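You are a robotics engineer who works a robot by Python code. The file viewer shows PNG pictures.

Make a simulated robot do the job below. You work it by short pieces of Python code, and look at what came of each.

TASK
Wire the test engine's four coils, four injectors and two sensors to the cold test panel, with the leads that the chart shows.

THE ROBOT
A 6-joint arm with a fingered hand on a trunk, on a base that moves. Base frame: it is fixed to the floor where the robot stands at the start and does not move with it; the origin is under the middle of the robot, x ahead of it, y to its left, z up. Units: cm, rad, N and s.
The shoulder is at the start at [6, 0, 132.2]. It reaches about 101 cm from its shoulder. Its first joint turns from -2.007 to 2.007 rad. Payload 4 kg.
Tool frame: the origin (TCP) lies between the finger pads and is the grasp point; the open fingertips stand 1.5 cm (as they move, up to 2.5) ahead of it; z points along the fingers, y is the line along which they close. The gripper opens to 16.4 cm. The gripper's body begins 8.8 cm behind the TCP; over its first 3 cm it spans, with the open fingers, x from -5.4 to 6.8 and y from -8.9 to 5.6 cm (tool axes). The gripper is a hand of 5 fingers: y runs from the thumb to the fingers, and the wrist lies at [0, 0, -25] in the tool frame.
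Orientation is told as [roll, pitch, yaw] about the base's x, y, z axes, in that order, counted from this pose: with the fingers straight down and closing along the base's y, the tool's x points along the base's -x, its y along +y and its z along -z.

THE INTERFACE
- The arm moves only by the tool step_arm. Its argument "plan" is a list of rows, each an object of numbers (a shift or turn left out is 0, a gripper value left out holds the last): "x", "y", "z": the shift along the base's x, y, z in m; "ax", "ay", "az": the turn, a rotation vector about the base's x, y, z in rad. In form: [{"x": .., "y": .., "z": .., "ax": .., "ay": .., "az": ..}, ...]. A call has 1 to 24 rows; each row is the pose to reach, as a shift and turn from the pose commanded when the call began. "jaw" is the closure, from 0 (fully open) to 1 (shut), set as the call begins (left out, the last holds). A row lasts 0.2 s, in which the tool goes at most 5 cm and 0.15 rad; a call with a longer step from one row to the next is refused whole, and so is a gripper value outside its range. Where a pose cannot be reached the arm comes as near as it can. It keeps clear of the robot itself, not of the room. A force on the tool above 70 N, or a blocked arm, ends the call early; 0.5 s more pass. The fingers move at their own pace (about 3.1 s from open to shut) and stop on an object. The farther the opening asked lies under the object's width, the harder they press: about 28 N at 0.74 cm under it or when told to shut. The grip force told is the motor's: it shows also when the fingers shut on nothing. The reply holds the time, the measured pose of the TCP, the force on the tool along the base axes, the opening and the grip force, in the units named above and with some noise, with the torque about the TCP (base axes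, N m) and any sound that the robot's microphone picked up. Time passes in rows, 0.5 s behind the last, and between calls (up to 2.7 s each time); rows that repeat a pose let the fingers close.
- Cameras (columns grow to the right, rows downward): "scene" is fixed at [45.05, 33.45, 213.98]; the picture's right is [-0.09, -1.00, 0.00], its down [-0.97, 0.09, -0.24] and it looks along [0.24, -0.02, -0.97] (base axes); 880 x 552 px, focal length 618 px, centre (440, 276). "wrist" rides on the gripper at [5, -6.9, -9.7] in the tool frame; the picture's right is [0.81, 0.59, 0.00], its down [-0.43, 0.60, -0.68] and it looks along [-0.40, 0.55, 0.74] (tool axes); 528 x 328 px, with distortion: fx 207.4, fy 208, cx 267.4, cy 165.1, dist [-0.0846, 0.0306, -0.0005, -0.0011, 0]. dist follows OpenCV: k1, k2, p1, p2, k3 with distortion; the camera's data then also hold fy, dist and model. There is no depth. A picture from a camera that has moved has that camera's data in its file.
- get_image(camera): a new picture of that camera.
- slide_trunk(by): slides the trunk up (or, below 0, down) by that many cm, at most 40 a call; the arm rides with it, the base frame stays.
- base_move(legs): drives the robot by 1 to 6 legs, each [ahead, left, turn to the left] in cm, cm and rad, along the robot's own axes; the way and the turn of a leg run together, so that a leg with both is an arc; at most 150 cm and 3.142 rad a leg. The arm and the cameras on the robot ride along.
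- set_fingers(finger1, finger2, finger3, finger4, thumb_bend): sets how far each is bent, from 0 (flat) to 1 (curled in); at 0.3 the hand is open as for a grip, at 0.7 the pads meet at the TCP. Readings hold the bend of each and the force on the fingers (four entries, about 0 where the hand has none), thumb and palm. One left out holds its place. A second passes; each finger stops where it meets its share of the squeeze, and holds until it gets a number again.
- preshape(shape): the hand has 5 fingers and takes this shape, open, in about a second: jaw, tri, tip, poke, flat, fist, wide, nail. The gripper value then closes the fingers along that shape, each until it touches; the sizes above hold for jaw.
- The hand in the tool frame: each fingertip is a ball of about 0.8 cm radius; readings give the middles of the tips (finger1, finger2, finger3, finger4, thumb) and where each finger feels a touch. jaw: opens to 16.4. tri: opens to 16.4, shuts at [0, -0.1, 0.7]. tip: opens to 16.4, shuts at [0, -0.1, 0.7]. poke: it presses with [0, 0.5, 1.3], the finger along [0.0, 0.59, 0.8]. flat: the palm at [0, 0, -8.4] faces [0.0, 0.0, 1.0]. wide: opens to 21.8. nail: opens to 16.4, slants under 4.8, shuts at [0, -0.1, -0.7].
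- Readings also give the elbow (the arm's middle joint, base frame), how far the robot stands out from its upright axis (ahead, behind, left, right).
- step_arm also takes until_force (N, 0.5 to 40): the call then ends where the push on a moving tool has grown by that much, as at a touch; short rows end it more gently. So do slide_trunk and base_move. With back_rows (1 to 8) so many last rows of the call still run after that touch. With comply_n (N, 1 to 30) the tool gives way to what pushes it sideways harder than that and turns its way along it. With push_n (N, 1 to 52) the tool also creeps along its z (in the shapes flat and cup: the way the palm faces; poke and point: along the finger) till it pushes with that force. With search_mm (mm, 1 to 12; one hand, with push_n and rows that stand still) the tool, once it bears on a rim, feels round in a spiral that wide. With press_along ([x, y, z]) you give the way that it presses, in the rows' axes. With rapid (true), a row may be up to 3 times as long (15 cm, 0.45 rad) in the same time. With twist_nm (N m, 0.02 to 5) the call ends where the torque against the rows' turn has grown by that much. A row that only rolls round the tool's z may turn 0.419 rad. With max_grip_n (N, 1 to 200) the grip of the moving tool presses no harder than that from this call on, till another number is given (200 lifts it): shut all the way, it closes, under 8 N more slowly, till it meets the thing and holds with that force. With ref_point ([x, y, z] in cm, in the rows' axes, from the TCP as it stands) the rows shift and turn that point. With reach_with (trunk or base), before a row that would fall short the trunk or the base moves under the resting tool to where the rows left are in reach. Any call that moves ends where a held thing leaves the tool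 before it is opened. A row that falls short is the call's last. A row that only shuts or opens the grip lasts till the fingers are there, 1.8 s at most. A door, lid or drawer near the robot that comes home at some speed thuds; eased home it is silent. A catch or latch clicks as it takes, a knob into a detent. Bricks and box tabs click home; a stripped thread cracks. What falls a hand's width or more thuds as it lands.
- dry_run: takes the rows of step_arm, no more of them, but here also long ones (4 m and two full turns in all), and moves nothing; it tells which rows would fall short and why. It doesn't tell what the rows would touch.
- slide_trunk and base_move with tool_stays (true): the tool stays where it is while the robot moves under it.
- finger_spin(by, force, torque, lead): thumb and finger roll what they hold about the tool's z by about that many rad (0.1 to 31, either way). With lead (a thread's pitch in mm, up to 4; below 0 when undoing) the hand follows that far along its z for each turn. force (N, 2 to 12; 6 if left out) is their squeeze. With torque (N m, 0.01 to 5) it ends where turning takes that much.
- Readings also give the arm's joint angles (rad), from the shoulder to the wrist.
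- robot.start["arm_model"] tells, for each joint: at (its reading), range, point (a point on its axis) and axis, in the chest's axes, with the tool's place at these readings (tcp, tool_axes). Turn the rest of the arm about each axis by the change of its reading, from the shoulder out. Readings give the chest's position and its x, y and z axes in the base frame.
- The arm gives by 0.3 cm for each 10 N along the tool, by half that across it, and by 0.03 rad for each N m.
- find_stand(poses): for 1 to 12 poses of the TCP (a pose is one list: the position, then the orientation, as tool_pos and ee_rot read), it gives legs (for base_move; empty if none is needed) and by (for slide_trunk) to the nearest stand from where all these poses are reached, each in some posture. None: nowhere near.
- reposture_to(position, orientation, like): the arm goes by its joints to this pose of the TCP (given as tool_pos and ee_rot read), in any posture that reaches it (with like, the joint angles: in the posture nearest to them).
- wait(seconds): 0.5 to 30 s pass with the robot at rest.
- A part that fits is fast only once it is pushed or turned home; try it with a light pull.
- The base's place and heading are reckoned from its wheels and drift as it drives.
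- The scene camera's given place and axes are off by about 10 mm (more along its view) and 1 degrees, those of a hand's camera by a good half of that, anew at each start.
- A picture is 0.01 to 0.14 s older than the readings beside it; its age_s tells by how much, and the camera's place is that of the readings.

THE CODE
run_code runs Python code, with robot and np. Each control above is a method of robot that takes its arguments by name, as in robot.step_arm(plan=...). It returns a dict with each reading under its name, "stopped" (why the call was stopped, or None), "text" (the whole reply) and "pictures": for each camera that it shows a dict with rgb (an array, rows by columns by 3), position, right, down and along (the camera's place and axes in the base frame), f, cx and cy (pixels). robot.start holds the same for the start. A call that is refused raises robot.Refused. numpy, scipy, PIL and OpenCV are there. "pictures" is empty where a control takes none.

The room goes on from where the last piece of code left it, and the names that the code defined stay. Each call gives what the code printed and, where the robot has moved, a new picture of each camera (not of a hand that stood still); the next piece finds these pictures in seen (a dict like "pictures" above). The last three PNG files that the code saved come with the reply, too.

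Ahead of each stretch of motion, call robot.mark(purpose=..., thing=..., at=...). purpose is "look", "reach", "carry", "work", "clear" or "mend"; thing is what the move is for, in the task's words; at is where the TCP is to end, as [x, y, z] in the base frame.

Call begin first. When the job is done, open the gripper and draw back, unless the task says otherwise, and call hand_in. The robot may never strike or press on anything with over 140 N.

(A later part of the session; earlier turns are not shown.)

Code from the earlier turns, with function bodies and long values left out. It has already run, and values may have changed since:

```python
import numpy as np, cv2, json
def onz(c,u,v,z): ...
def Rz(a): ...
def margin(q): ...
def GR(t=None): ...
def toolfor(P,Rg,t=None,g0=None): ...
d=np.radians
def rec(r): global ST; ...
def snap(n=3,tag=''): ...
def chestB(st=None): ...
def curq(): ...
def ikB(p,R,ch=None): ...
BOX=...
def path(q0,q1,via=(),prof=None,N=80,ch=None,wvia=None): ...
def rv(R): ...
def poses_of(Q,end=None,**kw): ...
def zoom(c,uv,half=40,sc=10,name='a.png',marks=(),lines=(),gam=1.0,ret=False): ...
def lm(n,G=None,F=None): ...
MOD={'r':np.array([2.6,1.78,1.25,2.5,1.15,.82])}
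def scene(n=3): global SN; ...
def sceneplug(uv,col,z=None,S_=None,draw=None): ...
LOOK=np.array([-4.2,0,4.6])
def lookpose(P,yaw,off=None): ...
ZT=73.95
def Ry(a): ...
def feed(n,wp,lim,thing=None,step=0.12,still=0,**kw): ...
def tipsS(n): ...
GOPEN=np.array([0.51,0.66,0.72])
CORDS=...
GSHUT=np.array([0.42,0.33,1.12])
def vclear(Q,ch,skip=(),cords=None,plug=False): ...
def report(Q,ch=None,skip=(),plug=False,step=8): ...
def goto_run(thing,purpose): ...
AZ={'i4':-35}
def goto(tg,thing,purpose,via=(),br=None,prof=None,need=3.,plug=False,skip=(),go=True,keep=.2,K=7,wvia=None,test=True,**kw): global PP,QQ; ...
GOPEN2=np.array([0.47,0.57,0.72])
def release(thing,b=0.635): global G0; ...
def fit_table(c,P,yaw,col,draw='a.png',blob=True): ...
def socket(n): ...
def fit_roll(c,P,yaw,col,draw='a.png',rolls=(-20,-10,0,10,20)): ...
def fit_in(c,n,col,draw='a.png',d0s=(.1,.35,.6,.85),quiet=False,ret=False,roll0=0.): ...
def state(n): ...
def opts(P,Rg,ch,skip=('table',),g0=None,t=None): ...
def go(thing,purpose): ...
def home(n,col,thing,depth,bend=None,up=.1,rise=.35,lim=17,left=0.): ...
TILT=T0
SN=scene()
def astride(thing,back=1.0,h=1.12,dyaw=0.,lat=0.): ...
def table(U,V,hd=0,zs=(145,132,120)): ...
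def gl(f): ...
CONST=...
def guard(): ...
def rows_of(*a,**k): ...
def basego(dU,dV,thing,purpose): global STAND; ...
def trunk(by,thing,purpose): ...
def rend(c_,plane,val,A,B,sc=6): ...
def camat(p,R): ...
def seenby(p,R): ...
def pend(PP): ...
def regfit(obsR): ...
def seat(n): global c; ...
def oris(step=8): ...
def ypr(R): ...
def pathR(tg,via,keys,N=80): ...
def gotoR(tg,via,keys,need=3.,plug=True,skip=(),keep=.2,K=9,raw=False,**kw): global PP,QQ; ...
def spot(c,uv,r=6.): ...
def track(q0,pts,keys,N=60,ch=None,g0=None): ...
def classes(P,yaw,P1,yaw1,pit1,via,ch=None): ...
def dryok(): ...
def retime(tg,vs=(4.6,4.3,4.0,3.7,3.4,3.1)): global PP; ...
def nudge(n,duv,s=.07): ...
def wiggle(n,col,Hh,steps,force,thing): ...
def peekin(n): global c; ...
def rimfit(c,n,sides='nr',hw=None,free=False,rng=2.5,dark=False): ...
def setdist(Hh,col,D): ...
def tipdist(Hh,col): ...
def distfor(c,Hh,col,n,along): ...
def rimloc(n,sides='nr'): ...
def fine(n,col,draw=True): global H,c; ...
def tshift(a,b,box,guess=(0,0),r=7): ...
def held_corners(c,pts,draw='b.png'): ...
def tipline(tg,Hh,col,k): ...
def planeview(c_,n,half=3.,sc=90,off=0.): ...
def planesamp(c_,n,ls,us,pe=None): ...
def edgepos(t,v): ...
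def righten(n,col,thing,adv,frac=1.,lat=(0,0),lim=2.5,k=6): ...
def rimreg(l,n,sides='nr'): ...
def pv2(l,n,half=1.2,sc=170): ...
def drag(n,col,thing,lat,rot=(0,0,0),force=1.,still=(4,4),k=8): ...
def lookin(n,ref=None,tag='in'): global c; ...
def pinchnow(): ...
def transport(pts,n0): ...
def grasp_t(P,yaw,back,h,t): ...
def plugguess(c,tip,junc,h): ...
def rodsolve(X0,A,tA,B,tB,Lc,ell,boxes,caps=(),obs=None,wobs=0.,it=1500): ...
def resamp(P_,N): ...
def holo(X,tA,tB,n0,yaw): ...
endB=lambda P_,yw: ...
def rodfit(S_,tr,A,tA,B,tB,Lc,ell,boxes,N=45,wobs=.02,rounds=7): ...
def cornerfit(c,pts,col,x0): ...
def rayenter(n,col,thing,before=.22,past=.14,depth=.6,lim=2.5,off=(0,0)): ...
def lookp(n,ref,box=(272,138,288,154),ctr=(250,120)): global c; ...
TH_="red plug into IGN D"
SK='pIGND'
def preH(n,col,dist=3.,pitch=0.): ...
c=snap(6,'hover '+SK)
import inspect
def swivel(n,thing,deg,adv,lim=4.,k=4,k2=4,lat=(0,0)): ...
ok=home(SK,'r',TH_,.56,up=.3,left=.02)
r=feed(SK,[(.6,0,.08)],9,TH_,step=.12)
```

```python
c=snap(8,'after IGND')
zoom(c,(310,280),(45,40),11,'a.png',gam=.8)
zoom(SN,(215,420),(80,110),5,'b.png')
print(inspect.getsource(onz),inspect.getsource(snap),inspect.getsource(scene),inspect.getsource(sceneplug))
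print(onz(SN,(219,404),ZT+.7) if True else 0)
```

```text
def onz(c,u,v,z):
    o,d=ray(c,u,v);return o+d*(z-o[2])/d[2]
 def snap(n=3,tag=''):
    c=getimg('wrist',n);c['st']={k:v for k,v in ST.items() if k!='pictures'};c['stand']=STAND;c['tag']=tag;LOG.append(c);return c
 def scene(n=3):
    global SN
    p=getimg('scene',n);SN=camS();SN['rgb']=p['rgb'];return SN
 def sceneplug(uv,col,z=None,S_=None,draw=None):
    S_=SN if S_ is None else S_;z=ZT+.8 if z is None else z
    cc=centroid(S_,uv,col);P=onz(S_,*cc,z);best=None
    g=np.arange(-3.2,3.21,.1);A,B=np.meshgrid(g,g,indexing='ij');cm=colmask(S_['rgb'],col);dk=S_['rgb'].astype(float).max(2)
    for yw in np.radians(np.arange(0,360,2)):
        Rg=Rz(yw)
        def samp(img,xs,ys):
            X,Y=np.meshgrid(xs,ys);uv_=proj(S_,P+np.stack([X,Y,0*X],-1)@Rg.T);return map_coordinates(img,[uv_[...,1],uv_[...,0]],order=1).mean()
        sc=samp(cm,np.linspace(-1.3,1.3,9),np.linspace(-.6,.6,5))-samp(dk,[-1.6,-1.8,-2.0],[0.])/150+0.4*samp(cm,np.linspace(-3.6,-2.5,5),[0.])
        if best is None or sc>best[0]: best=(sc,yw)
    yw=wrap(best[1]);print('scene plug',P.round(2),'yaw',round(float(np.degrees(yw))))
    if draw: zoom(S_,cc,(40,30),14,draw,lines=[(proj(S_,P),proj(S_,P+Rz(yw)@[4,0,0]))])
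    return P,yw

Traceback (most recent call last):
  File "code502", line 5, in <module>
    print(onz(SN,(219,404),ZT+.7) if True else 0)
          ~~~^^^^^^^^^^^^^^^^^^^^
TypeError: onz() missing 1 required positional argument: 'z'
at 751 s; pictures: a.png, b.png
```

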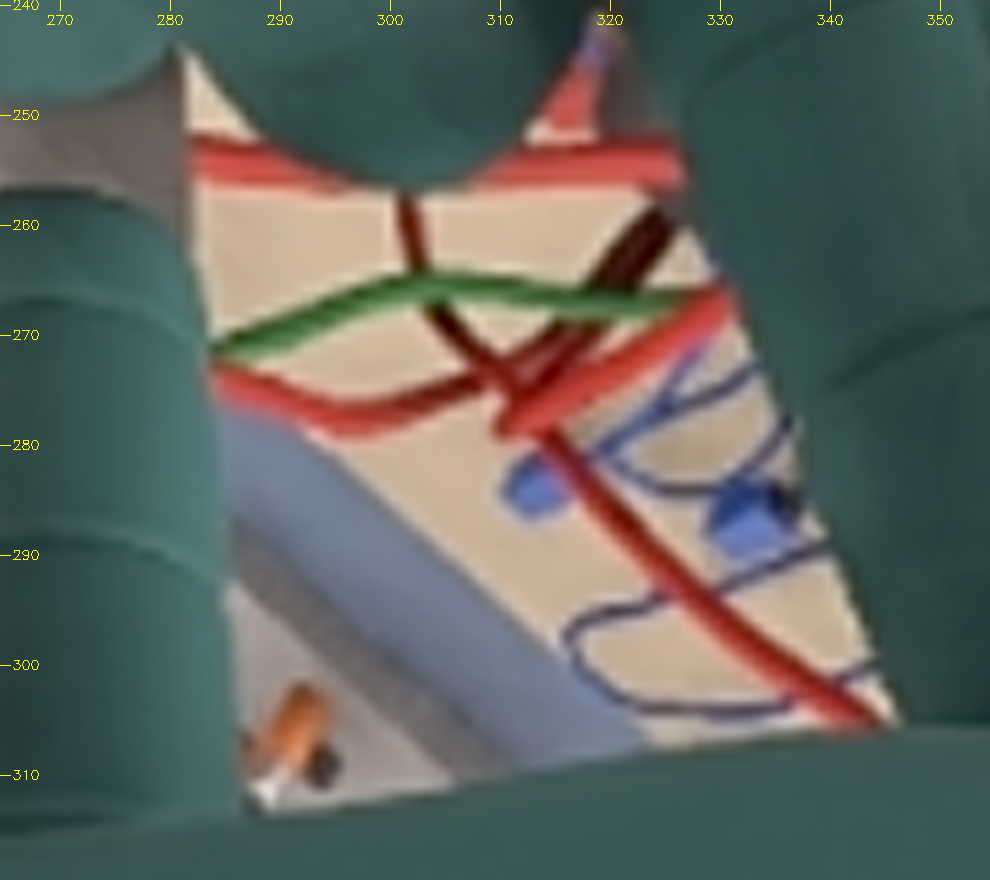

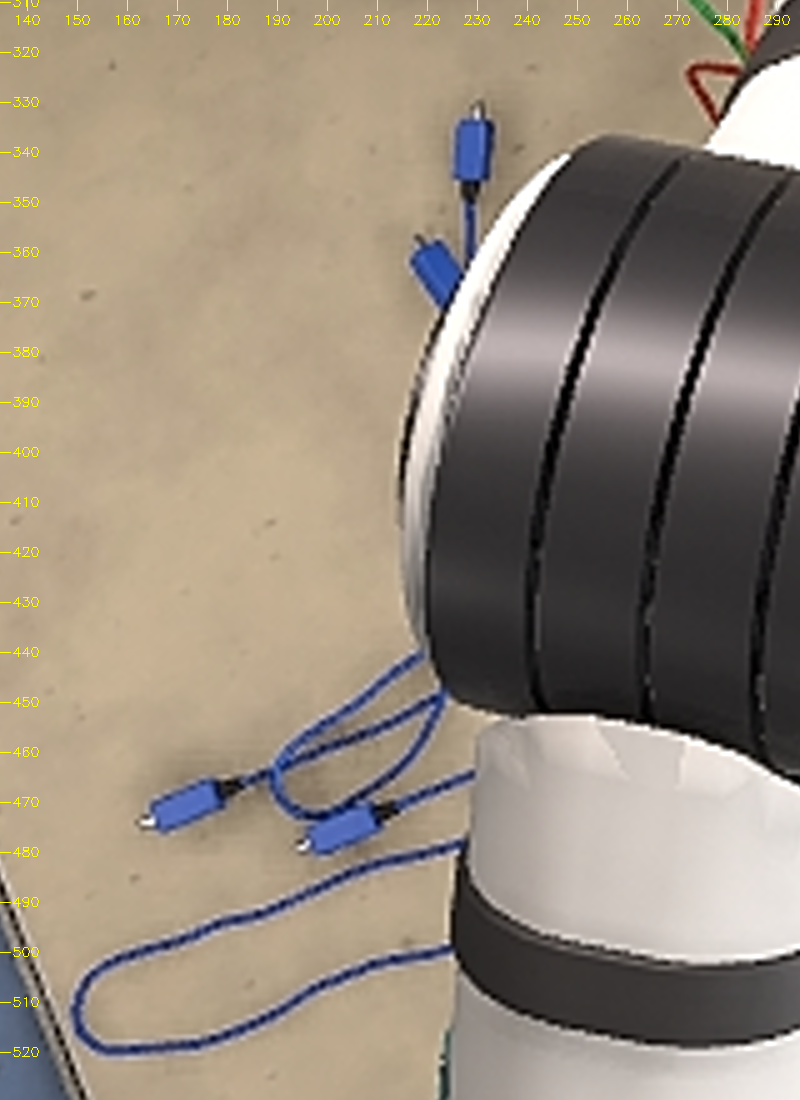

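```python
print(onz(SN,217,404,ZT+.7).round(1),onz(SN,226,401,ZT+.7).round(1))
for uv in [(229,340),(222,365),(172,470),(203,476)]: sceneplug(uv,'b')
print(LOOK,np.degrees(TILT),chestB()[0].round(1) if isinstance(chestB(),tuple) else chestB(),curq().round(2))
print({k:np.array(v).round(0).tolist() for k,v in CORDS.items()})
print(BOX)
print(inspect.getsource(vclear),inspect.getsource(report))
```

```text
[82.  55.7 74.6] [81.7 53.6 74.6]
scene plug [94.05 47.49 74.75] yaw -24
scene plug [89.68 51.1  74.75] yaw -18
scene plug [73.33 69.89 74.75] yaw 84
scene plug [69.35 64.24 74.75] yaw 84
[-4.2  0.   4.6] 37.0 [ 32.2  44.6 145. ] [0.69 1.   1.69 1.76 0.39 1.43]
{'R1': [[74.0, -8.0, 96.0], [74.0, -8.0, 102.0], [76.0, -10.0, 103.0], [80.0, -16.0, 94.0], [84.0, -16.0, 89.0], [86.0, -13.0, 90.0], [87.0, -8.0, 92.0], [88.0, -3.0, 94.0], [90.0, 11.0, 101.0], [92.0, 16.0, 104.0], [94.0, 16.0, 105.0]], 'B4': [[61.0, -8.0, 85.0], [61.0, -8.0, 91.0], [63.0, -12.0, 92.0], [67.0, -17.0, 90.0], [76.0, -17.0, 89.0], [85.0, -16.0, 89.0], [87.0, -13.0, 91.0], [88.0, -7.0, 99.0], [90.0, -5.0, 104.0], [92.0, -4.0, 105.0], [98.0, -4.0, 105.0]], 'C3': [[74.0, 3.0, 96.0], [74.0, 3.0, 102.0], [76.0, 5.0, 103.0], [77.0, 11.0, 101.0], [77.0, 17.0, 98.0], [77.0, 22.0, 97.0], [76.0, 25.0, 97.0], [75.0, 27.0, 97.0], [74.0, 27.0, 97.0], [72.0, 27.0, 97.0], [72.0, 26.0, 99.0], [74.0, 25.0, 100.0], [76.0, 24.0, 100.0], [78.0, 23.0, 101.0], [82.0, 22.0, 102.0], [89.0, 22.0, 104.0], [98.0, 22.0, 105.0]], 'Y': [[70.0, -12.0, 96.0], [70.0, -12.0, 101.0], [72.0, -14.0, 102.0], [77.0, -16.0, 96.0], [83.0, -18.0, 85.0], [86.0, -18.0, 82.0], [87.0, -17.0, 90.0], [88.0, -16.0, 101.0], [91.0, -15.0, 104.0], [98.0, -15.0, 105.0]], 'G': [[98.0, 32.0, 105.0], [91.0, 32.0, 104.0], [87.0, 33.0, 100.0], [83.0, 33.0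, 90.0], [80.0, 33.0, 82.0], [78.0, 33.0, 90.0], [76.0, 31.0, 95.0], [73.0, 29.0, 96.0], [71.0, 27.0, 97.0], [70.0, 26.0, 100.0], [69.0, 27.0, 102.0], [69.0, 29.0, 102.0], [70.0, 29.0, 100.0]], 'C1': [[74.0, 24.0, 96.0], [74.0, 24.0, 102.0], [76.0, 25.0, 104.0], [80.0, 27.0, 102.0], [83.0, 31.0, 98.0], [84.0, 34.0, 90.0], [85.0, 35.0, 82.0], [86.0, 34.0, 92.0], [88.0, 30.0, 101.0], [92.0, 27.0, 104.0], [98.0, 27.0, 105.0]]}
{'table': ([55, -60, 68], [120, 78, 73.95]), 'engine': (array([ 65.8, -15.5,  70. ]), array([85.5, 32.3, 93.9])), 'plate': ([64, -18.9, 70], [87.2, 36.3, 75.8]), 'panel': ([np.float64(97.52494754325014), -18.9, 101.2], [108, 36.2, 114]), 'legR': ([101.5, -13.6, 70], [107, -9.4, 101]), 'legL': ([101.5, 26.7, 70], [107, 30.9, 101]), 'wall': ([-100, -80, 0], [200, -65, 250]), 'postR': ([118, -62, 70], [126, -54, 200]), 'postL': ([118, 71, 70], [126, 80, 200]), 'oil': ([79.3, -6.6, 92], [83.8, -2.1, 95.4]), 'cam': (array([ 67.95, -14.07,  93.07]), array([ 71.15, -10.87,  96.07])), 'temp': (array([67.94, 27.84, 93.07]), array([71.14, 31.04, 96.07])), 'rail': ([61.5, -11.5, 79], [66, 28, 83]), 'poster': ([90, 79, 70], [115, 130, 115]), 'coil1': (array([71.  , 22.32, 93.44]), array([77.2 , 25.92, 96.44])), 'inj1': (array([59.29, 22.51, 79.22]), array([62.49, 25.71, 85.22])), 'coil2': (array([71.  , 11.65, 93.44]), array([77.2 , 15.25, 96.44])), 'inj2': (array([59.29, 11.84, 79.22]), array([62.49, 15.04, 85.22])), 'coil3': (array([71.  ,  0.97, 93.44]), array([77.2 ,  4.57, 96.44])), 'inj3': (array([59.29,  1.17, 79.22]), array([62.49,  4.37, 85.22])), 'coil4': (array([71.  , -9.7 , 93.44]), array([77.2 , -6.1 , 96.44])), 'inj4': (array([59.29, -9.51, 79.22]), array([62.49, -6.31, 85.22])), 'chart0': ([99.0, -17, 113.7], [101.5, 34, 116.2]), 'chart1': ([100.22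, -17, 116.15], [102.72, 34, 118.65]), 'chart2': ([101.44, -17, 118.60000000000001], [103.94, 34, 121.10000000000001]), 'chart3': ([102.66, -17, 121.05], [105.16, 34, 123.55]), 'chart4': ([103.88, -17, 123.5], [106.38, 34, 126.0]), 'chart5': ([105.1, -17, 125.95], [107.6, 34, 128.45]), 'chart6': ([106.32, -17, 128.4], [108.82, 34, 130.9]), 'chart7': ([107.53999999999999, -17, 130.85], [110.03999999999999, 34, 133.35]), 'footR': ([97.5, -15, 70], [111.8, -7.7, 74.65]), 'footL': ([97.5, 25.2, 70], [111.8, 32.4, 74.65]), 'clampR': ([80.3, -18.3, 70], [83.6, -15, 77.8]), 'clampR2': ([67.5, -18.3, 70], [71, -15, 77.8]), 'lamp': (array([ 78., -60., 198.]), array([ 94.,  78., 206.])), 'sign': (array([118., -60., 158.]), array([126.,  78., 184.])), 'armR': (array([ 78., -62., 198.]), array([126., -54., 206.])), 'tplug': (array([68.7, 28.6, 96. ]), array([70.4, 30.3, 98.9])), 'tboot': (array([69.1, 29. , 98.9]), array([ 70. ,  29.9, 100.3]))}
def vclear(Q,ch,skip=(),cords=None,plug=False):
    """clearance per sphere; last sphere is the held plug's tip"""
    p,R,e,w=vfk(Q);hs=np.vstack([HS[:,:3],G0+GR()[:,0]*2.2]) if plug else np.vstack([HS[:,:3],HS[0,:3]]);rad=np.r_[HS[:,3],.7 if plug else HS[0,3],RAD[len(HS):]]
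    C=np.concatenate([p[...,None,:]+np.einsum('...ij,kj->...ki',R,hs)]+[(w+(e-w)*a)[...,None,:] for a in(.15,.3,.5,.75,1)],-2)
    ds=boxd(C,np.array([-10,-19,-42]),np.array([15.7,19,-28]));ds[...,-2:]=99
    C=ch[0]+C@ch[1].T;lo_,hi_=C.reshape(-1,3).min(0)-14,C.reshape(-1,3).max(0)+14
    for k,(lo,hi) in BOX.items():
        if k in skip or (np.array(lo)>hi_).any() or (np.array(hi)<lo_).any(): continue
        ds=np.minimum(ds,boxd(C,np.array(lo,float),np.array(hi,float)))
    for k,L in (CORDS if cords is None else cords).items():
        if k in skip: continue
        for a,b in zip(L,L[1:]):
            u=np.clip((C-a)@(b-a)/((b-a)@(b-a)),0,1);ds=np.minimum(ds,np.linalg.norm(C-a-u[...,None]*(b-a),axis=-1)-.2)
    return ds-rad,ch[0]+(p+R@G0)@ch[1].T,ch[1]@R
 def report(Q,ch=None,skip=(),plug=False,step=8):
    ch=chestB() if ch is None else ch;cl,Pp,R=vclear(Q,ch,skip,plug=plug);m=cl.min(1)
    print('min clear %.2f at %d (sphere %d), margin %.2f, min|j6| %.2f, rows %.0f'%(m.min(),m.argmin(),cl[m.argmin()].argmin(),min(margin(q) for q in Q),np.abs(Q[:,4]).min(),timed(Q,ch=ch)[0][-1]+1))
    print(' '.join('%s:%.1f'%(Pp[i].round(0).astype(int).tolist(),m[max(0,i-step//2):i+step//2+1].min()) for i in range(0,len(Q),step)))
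at 751 s; pictures: none, as the robot has not moved
```

```python
ch=chestB()
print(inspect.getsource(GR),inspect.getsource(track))
for yw in (60,80,100):
  for t in (20,28,37):
    print(yw,t,opts(np.array([81.7,52.5,75.1]),Rz(d(yw)),ch,t=d(t)))
print(AZ)
for az in (0,90,180,-90):
    AZ['c2']=d(az) if abs(AZ.get('c1',0))<7 else az
    S_,Rs=socket('c2');print(az,Rs.round(2).tolist())
    for t in (22,37): print('  ',t,opts(S_-Rs[:,0]*4,Rs,ch,skip=('table',),t=d(t)))
AZ['c2']=0
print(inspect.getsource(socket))
```

```text
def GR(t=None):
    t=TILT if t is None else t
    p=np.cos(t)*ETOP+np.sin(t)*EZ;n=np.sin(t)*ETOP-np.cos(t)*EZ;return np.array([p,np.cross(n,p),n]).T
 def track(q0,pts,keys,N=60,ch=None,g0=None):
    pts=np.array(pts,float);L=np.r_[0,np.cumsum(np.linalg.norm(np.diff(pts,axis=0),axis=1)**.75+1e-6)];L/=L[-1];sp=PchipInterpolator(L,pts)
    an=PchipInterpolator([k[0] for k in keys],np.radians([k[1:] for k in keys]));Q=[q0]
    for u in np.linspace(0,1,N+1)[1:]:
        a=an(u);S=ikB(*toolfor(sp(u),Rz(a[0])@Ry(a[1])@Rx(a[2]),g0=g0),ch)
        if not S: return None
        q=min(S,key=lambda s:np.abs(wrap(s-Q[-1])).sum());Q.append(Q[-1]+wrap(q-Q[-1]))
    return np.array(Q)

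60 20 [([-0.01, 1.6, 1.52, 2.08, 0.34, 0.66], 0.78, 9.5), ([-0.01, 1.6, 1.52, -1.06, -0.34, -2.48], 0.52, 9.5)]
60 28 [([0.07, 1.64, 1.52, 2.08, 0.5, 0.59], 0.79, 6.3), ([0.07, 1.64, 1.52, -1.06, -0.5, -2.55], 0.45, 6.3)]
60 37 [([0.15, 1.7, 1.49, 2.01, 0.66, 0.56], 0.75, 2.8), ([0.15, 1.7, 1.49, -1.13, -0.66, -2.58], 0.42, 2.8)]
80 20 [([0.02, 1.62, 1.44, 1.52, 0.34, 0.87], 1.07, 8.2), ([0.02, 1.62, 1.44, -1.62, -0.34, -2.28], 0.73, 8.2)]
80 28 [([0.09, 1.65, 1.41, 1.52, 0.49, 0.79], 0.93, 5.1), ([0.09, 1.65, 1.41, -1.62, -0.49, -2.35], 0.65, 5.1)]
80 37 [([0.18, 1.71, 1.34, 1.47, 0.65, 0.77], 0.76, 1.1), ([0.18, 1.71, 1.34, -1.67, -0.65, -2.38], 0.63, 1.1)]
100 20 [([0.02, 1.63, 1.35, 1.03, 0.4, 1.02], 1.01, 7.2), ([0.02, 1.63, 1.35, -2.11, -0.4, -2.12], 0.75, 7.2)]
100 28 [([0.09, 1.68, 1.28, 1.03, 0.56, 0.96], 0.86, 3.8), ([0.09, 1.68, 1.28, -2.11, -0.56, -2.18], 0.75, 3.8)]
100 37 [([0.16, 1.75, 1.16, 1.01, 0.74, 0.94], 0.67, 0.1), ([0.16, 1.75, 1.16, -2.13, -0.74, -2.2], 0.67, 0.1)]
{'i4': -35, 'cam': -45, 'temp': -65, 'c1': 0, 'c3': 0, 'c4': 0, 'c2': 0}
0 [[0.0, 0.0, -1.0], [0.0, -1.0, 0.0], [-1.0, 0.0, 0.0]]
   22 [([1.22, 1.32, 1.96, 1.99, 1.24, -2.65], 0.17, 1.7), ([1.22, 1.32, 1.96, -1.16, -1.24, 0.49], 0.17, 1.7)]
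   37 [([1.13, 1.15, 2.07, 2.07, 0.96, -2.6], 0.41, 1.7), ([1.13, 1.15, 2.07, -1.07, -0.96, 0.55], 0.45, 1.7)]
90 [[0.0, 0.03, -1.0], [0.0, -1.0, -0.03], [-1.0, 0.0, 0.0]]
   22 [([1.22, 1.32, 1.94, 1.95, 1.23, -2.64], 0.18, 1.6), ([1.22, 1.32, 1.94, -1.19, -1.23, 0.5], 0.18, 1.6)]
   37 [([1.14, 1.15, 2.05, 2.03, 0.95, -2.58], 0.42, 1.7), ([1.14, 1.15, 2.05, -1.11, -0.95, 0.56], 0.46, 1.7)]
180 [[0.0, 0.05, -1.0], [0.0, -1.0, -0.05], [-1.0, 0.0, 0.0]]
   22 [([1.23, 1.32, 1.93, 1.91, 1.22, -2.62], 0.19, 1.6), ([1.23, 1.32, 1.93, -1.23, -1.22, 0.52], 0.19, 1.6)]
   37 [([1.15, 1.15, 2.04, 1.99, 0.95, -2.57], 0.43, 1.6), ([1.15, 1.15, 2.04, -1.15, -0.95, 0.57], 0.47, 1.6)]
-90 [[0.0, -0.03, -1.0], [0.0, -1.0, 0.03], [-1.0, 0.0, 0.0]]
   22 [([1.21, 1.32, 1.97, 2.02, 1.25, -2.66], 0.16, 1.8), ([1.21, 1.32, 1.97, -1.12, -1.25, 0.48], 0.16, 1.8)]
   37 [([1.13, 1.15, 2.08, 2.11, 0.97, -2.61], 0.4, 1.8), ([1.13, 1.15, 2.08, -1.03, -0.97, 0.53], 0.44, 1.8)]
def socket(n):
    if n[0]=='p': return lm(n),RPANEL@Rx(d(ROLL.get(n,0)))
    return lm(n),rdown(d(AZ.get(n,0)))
at 751 s; pictures: none, as the robot has not moved
```

```python
CORDS['C2']=np.array([[98,11.3,105],[92,11.3,104.5],[88,15,100],[87,25,90],[86,35,81],[84,44,76]],float)
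WHAT="red plug for coil 2";S_,Rs=socket(SK);p0=pinchnow() if not isinstance(pinchnow(),tuple) else pinchnow()[0];print(p0)
tg=toolfor(np.array([81.,48.5,82.5]),Rz(d(80)),d(28))
goto(tg,WHAT,"reach",via=[p0+Rs@[-2.5,0,3.5],np.array([86,26,113.]),np.array([82,46,104.])],br=0,test=False)
```

```text
[ 94.45  11.39 105.11]
min clear 0.95 at 0 (sphere 5), margin 0.33, min|j6| 0.39, rows 16
[94, 11, 105]:1.0 [91, 13, 109]:2.3 [88, 19, 112]:5.9 [86, 27, 113]:7.3 [84, 37, 110]:7.7 [83, 44, 106]:7.9 [82, 47, 101]:7.8 [81, 48, 92]:6.5 [81, 48, 83]:5.2
[0.69 1.   1.69 1.76 0.39 1.43] -> [0.19 1.44 1.65 1.47 0.49 0.74] turn [1.42, 1.4]
at 751 s; pictures: none, as the robot has not moved
```

```python
r=go(WHAT,"reach")
c=snap(6,'over B');scene()
zoom(c,(264,130),(150,110),4,'a.png',gam=.8);zoom(SN,(225,410),(70,90),6,'b.png')
```

```text
at [0.2  1.44 1.65 1.46 0.5  0.74] off [ 0.04 -0.05  0.01] fingers 0.0 0.0 []
at 755 s; pictures: scene, wrist, a.png, b.png
```

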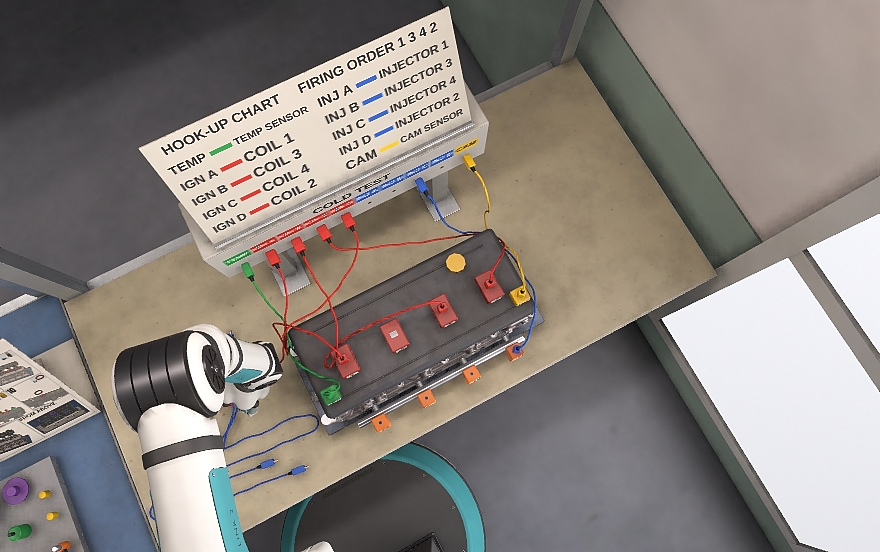

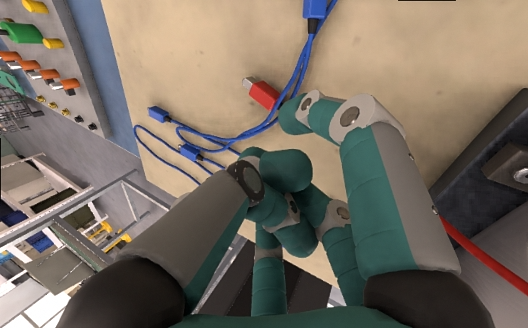

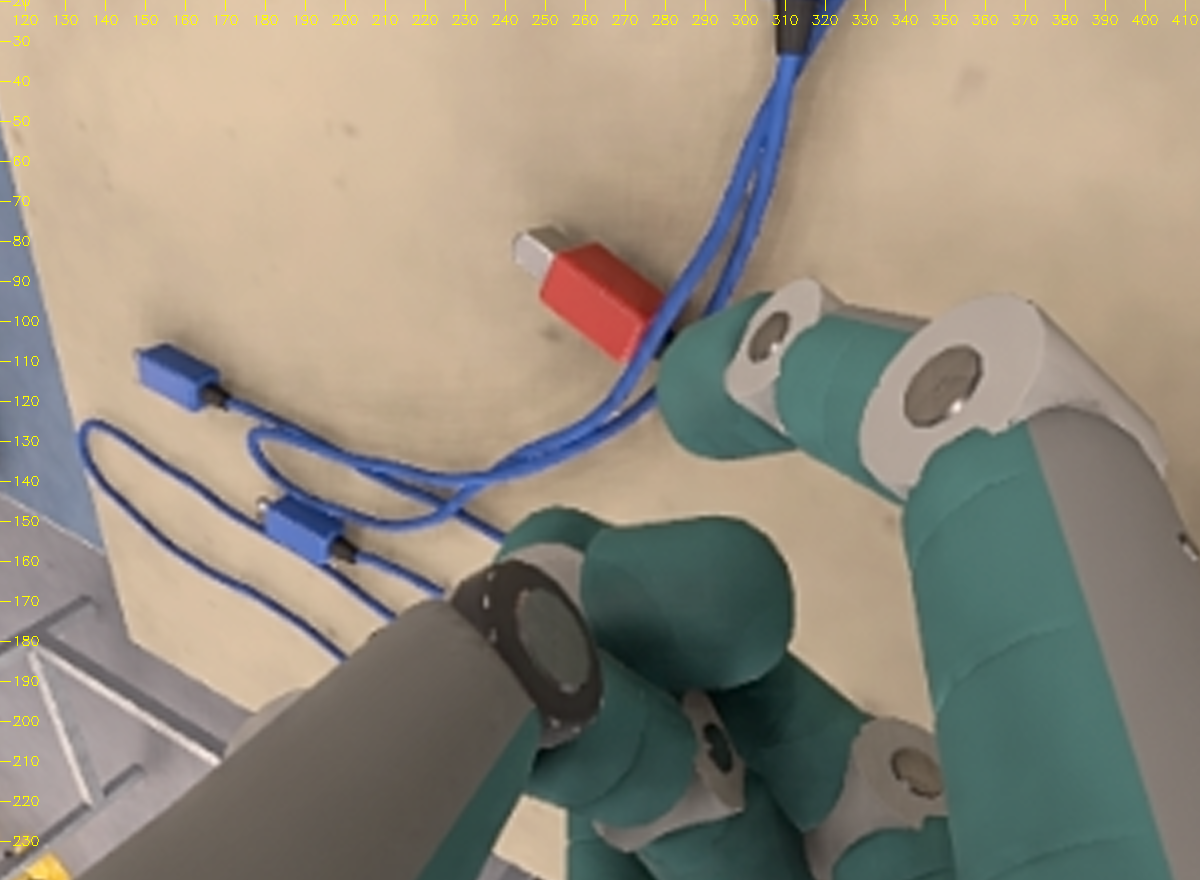

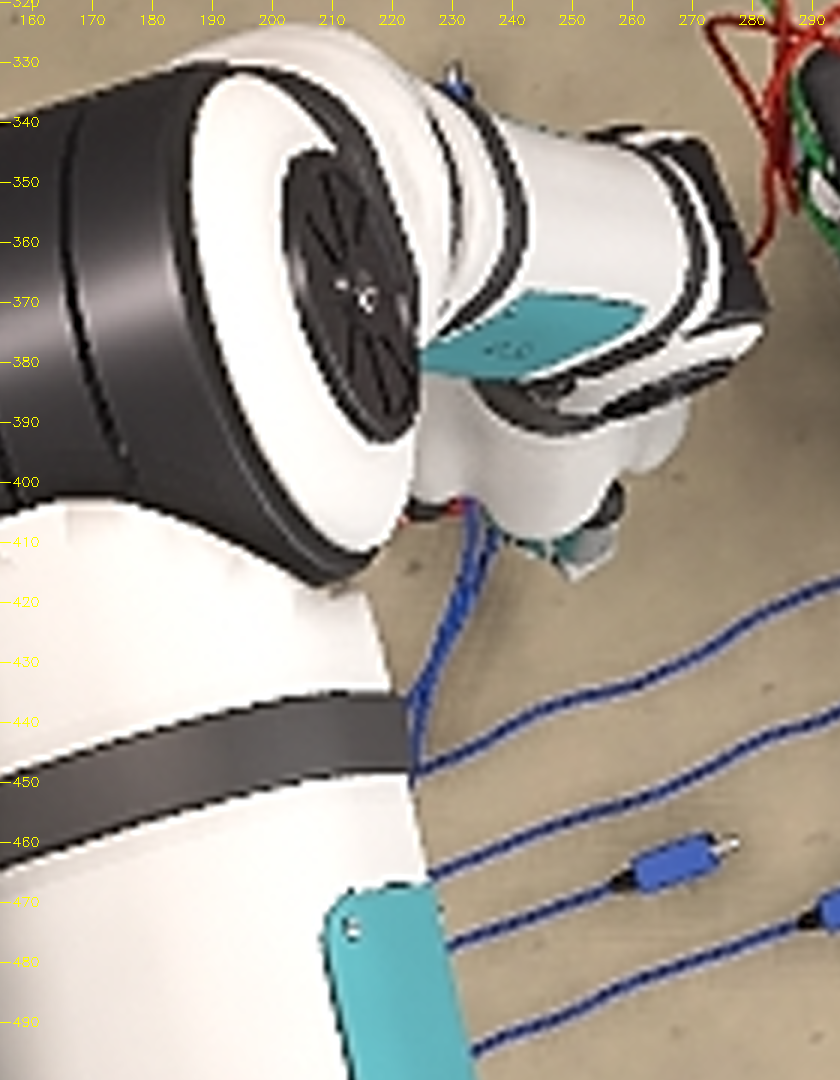

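```python
ch=chestB();print(MOD['b'])
B0=dict(BOX)
def plugbox(n):
    s=lm(n);return (s+[-1,-1,0],s+[1,1,3.0]),np.array([s+[0,0,3],s+[0,0,6.5],s+[2,0,9],s+[6,-1,10.5]])
for n,others in (('i1',[]),('i3',['i1']),('i2',['i1','i3'])):
    for o in others: BOX['pl'+o],CORDS['pl'+o]=plugbox(o)
    for az in (-60,-45,-35,-25,-15,0,20):
        AZ[n]=az;S_,Rs=socket(n);o=opts(S_-Rs[:,0]*2.3,Rs,ch,skip=('inj'+n[1],),g0=GOPEN2);print(n,az,o)
    for o in others: del BOX['pl'+o],CORDS['pl'+o]
    del AZ[n]
```

```text
[ 2.77  1.37  1.37  2.3   0.53 -1.  ]
i1 -60 []
i1 -45 []
i1 -35 []
i1 -25 []
i1 -15 [([1.42, 1.66, 2.08, -0.87, -1.25, 0.06], 0.16, -5.4)]
i1 0 [([1.5, 1.59, 2.01, -1.18, -1.04, 0.09], 0.37, -3.1)]
i1 20 [([1.47, 1.54, 1.88, 1.55, 0.89, -2.86], 0.14, 3.1), ([1.47, 1.54, 1.88, -1.59, -0.89, 0.28], 0.48, 3.1)]
i3 -60 [([1.11, 1.54, 1.91, -0.04, -1.23, 0.61], 0.18, 0.6)]
i3 -45 [([1.3, 1.53, 1.88, 2.71, 1.17, -2.65], 0.15, 2.3), ([1.3, 1.53, 1.88, -0.43, -1.17, 0.49], 0.25, 2.3)]
i3 -35 [([1.4, 1.52, 1.83, 2.46, 1.09, -2.68], 0.32, 2.6), ([1.4, 1.52, 1.83, -0.68, -1.09, 0.46], 0.33, 2.6)]
i3 -25 [([1.47, 1.52, 1.77, 2.2, 1.01, -2.66], 0.34, 3.0), ([1.47, 1.52, 1.77, -0.94, -1.01, 0.48], 0.41, 3.0)]
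i3 -15 [([1.52, 1.52, 1.69, 1.95, 0.95, -2.59], 0.41, 3.3), ([1.52, 1.52, 1.69, -1.2, -0.95, 0.55], 0.44, 3.3)]
i3 0 [([1.54, 1.53, 1.54, 1.56, 0.93, -2.43], 0.41, 3.6), ([1.54, 1.53, 1.54, -1.58, -0.93, 0.72], 0.41, 3.6)]
i3 20 [([1.52, 1.59, 1.29, 1.12, 1.02, -2.22], 0.39, 3.1), ([1.52, 1.59, 1.29, -2.02, -1.02, 0.92], 0.39, 3.1)]
i2 -60 []
i2 -45 []
i2 -35 [([1.3, 1.6, 2.02, 2.6, 1.32, -2.81], 0.09, -4.2), ([1.3, 1.6, 2.02, -0.54, -1.32, 0.33], 0.09, -4.2)]
i2 -25 [([1.42, 1.57, 1.98, 2.35, 1.19, -2.87], 0.13, -1.3), ([1.42, 1.57, 1.98, -0.79, -1.19, 0.27], 0.22, -1.3)]
i2 -15 [([1.49, 1.55, 1.92, 2.12, 1.07, -2.86], 0.14, 2.1), ([1.49, 1.55, 1.92, -1.02, -1.07, 0.28], 0.34, 2.1)]
i2 0 [([1.53, 1.52, 1.81, 1.77, 0.95, -2.75], 0.25, 3.6), ([1.53, 1.52, 1.81, -1.37, -0.95, 0.39], 0.43, 3.6)]
i2 20 [([1.5, 1.52, 1.64, 1.31, 0.92, -2.53], 0.45, 3.1), ([1.5, 1.52, 1.64, -1.83, -0.92, 0.61], 0.45, 3.1)]
at 755 s; pictures: none, as the robot has not moved
```

```python
AZ['i1']=28;S_,Rs=socket('i1');print(S_,Rs.round(2))
PX=np.array([89.7,51.1,75.1])
print(opts(PX,Rz(d(-18)),ch,g0=GOPEN2));print(opts(S_-Rs[:,0]*5,Rs,ch,g0=GOPEN2))
print(np.degrees(rv(Rs@(Rz(d(-152))@Ry(d(90))).T)).round(1))
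for y1 in(-152,208): classes(PX,-18,S_+[0,0,6],y1,90,[np.array([86,52,88.]),np.array([70,45,100.]),np.array([61,30,100.])])
x=fit_table(c,'r',*[np.array([81.7,53.3,74.7]),d(80)]) if False else None
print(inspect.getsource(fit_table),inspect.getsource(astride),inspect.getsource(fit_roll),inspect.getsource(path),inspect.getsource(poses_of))
```

```text
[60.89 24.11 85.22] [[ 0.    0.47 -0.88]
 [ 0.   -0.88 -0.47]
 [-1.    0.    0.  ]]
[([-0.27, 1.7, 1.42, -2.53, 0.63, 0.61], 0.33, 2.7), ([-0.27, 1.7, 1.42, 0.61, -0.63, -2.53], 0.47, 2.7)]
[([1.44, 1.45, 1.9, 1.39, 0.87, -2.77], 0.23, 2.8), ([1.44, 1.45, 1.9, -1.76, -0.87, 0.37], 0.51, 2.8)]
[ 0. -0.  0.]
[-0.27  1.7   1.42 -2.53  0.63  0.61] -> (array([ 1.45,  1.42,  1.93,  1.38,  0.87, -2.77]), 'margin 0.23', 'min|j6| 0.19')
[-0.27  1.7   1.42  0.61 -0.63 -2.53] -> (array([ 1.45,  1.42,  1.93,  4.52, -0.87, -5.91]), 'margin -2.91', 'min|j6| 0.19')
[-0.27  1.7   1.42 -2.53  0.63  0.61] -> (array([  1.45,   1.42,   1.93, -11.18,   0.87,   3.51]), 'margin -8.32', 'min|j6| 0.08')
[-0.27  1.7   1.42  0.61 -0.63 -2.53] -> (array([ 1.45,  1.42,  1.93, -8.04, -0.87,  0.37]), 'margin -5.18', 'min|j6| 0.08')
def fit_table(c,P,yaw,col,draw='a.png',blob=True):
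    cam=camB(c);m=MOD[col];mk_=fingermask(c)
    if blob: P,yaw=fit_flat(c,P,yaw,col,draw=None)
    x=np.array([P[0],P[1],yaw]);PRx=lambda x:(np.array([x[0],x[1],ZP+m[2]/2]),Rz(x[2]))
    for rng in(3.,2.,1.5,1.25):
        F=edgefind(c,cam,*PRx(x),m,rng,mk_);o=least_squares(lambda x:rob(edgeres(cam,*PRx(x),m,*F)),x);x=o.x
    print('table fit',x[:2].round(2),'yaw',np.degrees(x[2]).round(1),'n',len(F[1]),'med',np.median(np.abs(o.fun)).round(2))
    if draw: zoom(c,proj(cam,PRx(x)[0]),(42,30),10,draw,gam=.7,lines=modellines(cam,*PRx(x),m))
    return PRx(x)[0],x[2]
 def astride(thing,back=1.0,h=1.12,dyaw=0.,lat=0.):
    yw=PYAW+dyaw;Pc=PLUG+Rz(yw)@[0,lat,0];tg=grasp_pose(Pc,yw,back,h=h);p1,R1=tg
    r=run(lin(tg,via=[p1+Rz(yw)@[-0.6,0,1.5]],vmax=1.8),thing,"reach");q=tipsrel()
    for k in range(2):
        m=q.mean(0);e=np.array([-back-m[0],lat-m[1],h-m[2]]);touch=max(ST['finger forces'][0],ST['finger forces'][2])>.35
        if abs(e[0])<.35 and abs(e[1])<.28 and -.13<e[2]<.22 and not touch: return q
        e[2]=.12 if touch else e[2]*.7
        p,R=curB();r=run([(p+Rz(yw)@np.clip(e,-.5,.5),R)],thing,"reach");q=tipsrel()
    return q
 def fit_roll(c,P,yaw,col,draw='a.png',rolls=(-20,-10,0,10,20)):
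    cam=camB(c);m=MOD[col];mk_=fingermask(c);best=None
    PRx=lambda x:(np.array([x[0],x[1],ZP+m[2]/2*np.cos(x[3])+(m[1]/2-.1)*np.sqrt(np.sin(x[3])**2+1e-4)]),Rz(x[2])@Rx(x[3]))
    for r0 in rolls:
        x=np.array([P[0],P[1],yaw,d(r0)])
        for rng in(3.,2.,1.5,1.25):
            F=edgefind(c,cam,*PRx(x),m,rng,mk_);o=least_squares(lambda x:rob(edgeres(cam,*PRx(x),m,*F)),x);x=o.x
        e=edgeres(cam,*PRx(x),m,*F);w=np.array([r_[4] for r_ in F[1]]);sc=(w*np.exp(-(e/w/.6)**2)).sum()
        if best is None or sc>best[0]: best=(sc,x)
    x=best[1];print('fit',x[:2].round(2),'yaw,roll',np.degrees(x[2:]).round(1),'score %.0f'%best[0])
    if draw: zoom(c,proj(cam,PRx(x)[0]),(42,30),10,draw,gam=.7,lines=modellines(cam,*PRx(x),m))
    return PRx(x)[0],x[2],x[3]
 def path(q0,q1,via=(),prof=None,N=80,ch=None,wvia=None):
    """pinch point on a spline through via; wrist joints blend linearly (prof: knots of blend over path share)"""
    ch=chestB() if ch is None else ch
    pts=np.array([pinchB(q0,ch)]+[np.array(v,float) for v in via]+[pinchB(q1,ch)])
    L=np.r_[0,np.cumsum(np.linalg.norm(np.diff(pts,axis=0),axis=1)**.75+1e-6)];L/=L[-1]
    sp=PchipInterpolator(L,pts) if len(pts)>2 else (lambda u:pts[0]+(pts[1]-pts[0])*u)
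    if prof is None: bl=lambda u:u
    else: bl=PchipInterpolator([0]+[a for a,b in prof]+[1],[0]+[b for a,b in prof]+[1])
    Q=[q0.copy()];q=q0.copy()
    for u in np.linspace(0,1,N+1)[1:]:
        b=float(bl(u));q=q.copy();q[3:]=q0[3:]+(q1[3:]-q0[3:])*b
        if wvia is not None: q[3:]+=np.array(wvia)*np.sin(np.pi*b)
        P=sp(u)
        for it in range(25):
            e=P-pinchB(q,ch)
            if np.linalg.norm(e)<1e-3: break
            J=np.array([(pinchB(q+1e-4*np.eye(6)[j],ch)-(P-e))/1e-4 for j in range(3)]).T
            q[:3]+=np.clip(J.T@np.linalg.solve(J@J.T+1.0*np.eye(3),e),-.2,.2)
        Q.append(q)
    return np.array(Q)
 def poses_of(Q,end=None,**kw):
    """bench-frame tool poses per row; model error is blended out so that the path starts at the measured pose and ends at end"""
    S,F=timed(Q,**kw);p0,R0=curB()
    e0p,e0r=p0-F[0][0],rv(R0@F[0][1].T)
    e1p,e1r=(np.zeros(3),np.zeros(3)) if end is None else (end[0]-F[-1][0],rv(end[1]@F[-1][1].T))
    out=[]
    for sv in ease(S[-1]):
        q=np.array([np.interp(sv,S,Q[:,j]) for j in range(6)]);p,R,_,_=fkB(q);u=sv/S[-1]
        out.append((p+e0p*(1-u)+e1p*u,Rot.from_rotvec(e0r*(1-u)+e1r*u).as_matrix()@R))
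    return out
at 755 s; pictures: none, as the robot has not moved
```

```python
PB,YB=fit_table(c,np.array([81.7,53.3,74.7]),d(80),'r',draw='a.png')
PB,YB,RB=fit_roll(c,PB,YB,'r',draw='a.png')
PLUG,PYAW=np.array([89.7,51.1,74.7]),d(-18);WHAT="blue plug for injector 1"
G0=GOPEN.copy()
tg=toolfor(*lookpose(PLUG,PYAW));p0=pinchnow()
for br in(0,1):
    goto(tg,WHAT,"reach",via=[np.array([83,53,85.])],br=br,test=False,prof=[(.85,.97)])
```

```text
flat fit [81.11 53.97 74.58] yaw 72.6 n 74 med 1.21
table fit [81.13 53.71] yaw 71.6 n 108 med 0.3
fit [81.29 53.44] yaw,roll [71.2 21. ] score 67
min clear 4.54 at 7 (sphere 26), margin 0.32, min|j6| 0.50, rows 35
[81, 49, 83]:4.7 [81, 51, 84]:4.5 [82, 52, 85]:6.5 [82, 53, 85]:9.9 [83, 53, 85]:9.6 [83, 53, 84]:8.6 [84, 53, 83]:7.3 [85, 53, 82]:5.6 [86, 52, 80]:4.7
[0.2  1.44 1.65 1.46 0.5  0.74] -> [-0.33  1.57  1.66 -2.54  0.72  0.71] turn [4.58, 1.72]
min clear 4.67 at 80 (sphere 4), margin 0.57, min|j6| 0.00, rows 36
[81, 49, 83]:5.3 [81, 50, 84]:7.0 [81, 52, 84]:8.8 [82, 52, 85]:9.5 [82, 53, 85]:9.1 [83, 53, 84]:8.3 [84, 53, 83]:7.1 [85, 53, 82]:5.5 [86, 52, 80]:4.7
[0.2  1.44 1.65 1.46 0.5  0.74] -> [-0.33  1.57  1.66  0.6  -0.72 -2.43] turn [4.67, 1.72]
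at 755 s; pictures: a.png
```

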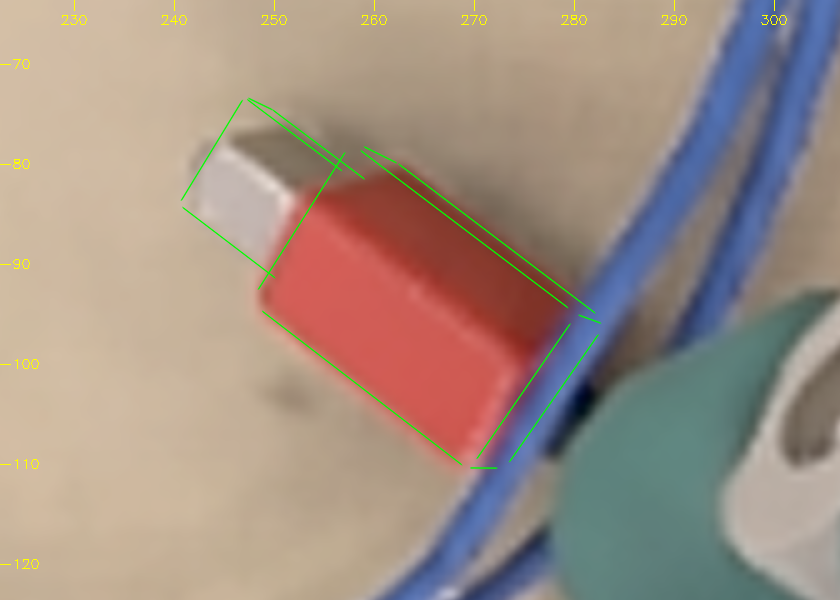

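```python
print(MOD['rs'])
PB,YB,RB=fit_roll(c,np.array([81.2,53.6,74.7]),d(72),'rs',draw='a.png',rolls=(-10,0,10))
cB0=c
```

```text
[2.77 1.38 1.81 2.6  0.77 1.21]
fit [81.24 53.38] yaw,roll [70.9  0.5] score 85
at 755 s; pictures: a.png
```

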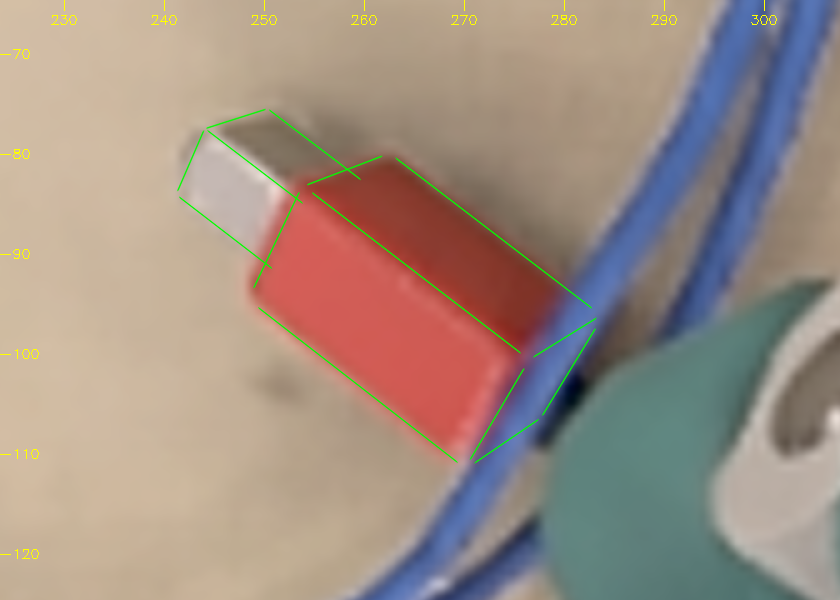

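```python
for k in (1,3):
    s=lm('c%d'%k);BOX['plc%d'%k]=(s+[-.7,-.9,0],s+[.7,.9,2.8]);BOX['btc%d'%k]=(s+[-.45,-.45,2.8],s+[.45,.45,4.2])
for az in (-90,90,0):
    AZ['c2']=az;S_,Rs=socket('c2')
    for t in (30,37,45):
        o=ikB(*toolfor(S_-Rs[:,0]*2.9,Rs,d(t),g0=GSHUT),ch);o=[q for q in o if margin(q)>.03]
        print(az,t,[(q.round(2).tolist(),round(margin(q),2)) for q in o])
        if o: print('    hard',vclear(o[0],ch,('coil2',),cords={})[0].min().round(1),'all',vclear(o[0],ch,('coil2',))[0].min().round(1),{k:vclear(o[0],ch,tuple(BOX),cords={k:CORDS[k]})[0].min().round(1) for k in CORDS})
AZ['c2']=0
```

```text
-90 30 [([0.25, 1.25, 1.94, -1.83, 1.06, -2.47], 0.36), ([0.25, 1.25, 1.94, 1.32, -1.06, 0.67], 0.36)]
    hard 0.1 all -2.0 {'R1': np.float64(10.9), 'B4': np.float64(20.4), 'C3': np.float64(-0.4), 'Y': np.float64(20.4), 'G': np.float64(0.5), 'C1': np.float64(-2.0), 'C2': np.float64(8.0)}
-90 37 [([0.29, 1.17, 1.98, -1.86, 0.93, -2.5], 0.49), ([0.29, 1.17, 1.98, 1.28, -0.93, 0.65], 0.49)]
    hard 1.2 all -2.1 {'R1': np.float64(10.6), 'B4': np.float64(20.5), 'C3': np.float64(-0.4), 'Y': np.float64(20.5), 'G': np.float64(1.3), 'C1': np.float64(-2.1), 'C2': np.float64(8.1)}
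-90 45 [([0.35, 1.09, 2.02, -1.88, 0.78, -2.55], 0.45), ([0.35, 1.09, 2.02, 1.26, -0.78, 0.59], 0.54)]
    hard 2.2 all -0.5 {'R1': np.float64(10.1), 'B4': np.float64(20.7), 'C3': np.float64(-0.4), 'Y': np.float64(20.7), 'G': np.float64(2.5), 'C1': np.float64(-0.5), 'C2': np.float64(8.2)}
90 30 []
90 37 []
90 45 [([0.96, 1.37, 1.15, 0.44, 1.32, -2.16], 0.09), ([0.96, 1.37, 1.15, -2.7, -1.32, 0.98], 0.09)]
    hard 2.2 all -0.7 {'R1': np.float64(8.9), 'B4': np.float64(12.8), 'C3': np.float64(-0.7), 'Y': np.float64(12.3), 'G': np.float64(11.6), 'C1': np.float64(9.8), 'C2': np.float64(8.9)}
0 30 [([1.19, 1.25, 2.0, 2.02, 1.09, -2.63], 0.32), ([1.19, 1.25, 2.0, -1.12, -1.09, 0.52], 0.32)]
    hard 4.3 all 2.1 {'R1': np.float64(8.1), 'B4': np.float64(8.1), 'C3': np.float64(2.1), 'Y': np.float64(8.1), 'G': np.float64(6.3), 'C1': np.float64(5.5), 'C2': np.float64(8.1)}
0 37 [([1.14, 1.17, 2.05, 2.06, 0.96, -2.59], 0.41), ([1.14, 1.17, 2.05, -1.08, -0.96, 0.55], 0.45)]
    hard 4.9 all 2.0 {'R1': np.float64(8.6), 'B4': np.float64(8.6), 'C3': np.float64(2.0), 'Y': np.float64(8.6), 'G': np.float64(6.1), 'C1': np.float64(5.3), 'C2': np.float64(8.6)}
0 45 [([1.08, 1.09, 2.08, 2.09, 0.8, -2.54], 0.46), ([1.08, 1.09, 2.08, -1.05, -0.8, 0.6], 0.49)]
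    hard 4.9 all 2.0 {'R1': np.float64(9.7), 'B4': np.float64(9.7), 'C3': np.float64(2.0), 'Y': np.float64(9.7), 'G': np.float64(6.0), 'C1': np.float64(5.1), 'C2': np.float64(9.7)}
at 755 s; pictures: none, as the robot has not moved
```

```python
CORDS['C2']=np.array([[98,11.3,105],[92,11.3,104.5],[89,13,99],[88,20,88],[87,30,80],[85,38,76],[81,48,74.6]],float)
goto(tg,WHAT,"reach",via=[np.array([83,53,85.])],br=1,test=False,prof=[(.85,.97)])
ok=retime(tg)
if ok:
    goto_run(WHAT,"reach")
    r=rec(robot.set_fingers(finger1=.635,finger3=.635));G0=GOPEN2.copy()
    c=snap(4,'look X');PLUG,PYAW=fit_table(c,PLUG,PYAW,'b',draw='a.png');zoom(c,(264,130),(130,100),4,'b.png',gam=.8)
```

```text
min clear 4.67 at 80 (sphere 4), margin 0.57, min|j6| 0.00, rows 36
[81, 49, 83]:5.3 [81, 50, 84]:7.0 [81, 52, 84]:8.3 [82, 52, 85]:8.9 [82, 53, 85]:9.1 [83, 53, 84]:8.3 [84, 53, 83]:7.1 [85, 53, 82]:5.5 [86, 52, 80]:4.7
[0.2  1.44 1.65 1.46 0.5  0.74] -> [-0.33  1.57  1.66  0.6  -0.72 -2.43] turn [4.67, 1.72]
Traceback (most recent call last):
  File "code367", line 6, in retime
    PP=poses_of(QQ,end=tg,vmax=v);j=min(abs(near(ikB(*p),QQ[min(80,int(i*80/len(PP)))])[4]) for i,p in enumerate(PP));t=dryok();print(v,len(PP),'min|j6| at rows %.2f'%j,t[:110])
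                                                                                                                        ~~~~~^^
  File "code367", line 2, in dryok
    idx=np.unique(np.linspace(0,len(PP)-1,min(24,len(PP))).round().astype(int));return robot.dry_run(plan=rows_of([PP[i] for i in idx],curB()))['text'].split('\n')[0]
                                                                                                          ~~~~~~~^^^^^^^^^^^^^^^^^^^^^^^^^^^^^
  File "code313", line 9, in rows_of
    guard();return _rows_of(*a,**k)
    ~~~~~^^
  File "code313", line 6, in guard
    assert not bad and d is np.radians,bad
           ^^^^^^^^^^^^^^^^^^^^^^^^^^^
AssertionError: ['RB']
at 755 s; pictures: none, as the robot has not moved
```

```python
print(list(CONST))
RB=np.array(CONST['RB']).copy();guard()
tg=toolfor(*lookpose(PLUG,PYAW))
goto(tg,WHAT,"reach",via=[np.array([83,53,85.])],br=1,test=False,prof=[(.85,.97)])
ok=retime(tg)
if ok:
    goto_run(WHAT,"reach")
    r=rec(robot.set_fingers(finger1=.635,finger3=.635));G0=GOPEN2.copy()
    c=snap(4,'look X');PLUG,PYAW=fit_table(c,PLUG,PYAW,'b',draw='a.png');zoom(c,(264,130),(130,100),4,'b.png',gam=.8)
```

```text
['RB', 'A1', 'A2', 'L1', 'L2', 'ROFF', 'SH', 'QLO', 'QHI', 'ETOP', 'EZ', 'GOPEN', 'GOPEN2', 'TH', 'JI', 'HS', 'CN_p', 'CN_R', 'ZT', 'ZP', 'RPANEL', 'LSIG', 'LOOK', 'GSHUT', 'RAD', 'LAT0', 'BIAS', 'GROLL', 'PN', 'WEDGE', 'SING', 'RB_', 'LW']
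min clear 4.67 at 80 (sphere 4), margin 0.57, min|j6| 0.00, rows 36
[81, 49, 83]:5.3 [81, 50, 84]:7.0 [81, 52, 84]:8.3 [82, 52, 85]:8.9 [82, 53, 85]:9.1 [83, 53, 84]:8.3 [84, 53, 83]:7.1 [85, 53, 82]:5.5 [86, 52, 80]:4.7
[0.2  1.44 1.65 1.46 0.5  0.74] -> [-0.33  1.57  1.66  0.6  -0.72 -2.43] turn [4.67, 1.72]
4.6 36 min|j6| at rows 0.00 every row is in reach
4.3 36 min|j6| at rows 0.00 every row is in reach
4.0 36 min|j6| at rows 0.00 every row is in reach
3.7 36 min|j6| at rows 0.00 every row is in reach
3.4 36 min|j6| at rows 0.00 every row is in reach
3.1 36 min|j6| at rows 0.00 every row is in reach
at 755 s; pictures: scene, wrist
```

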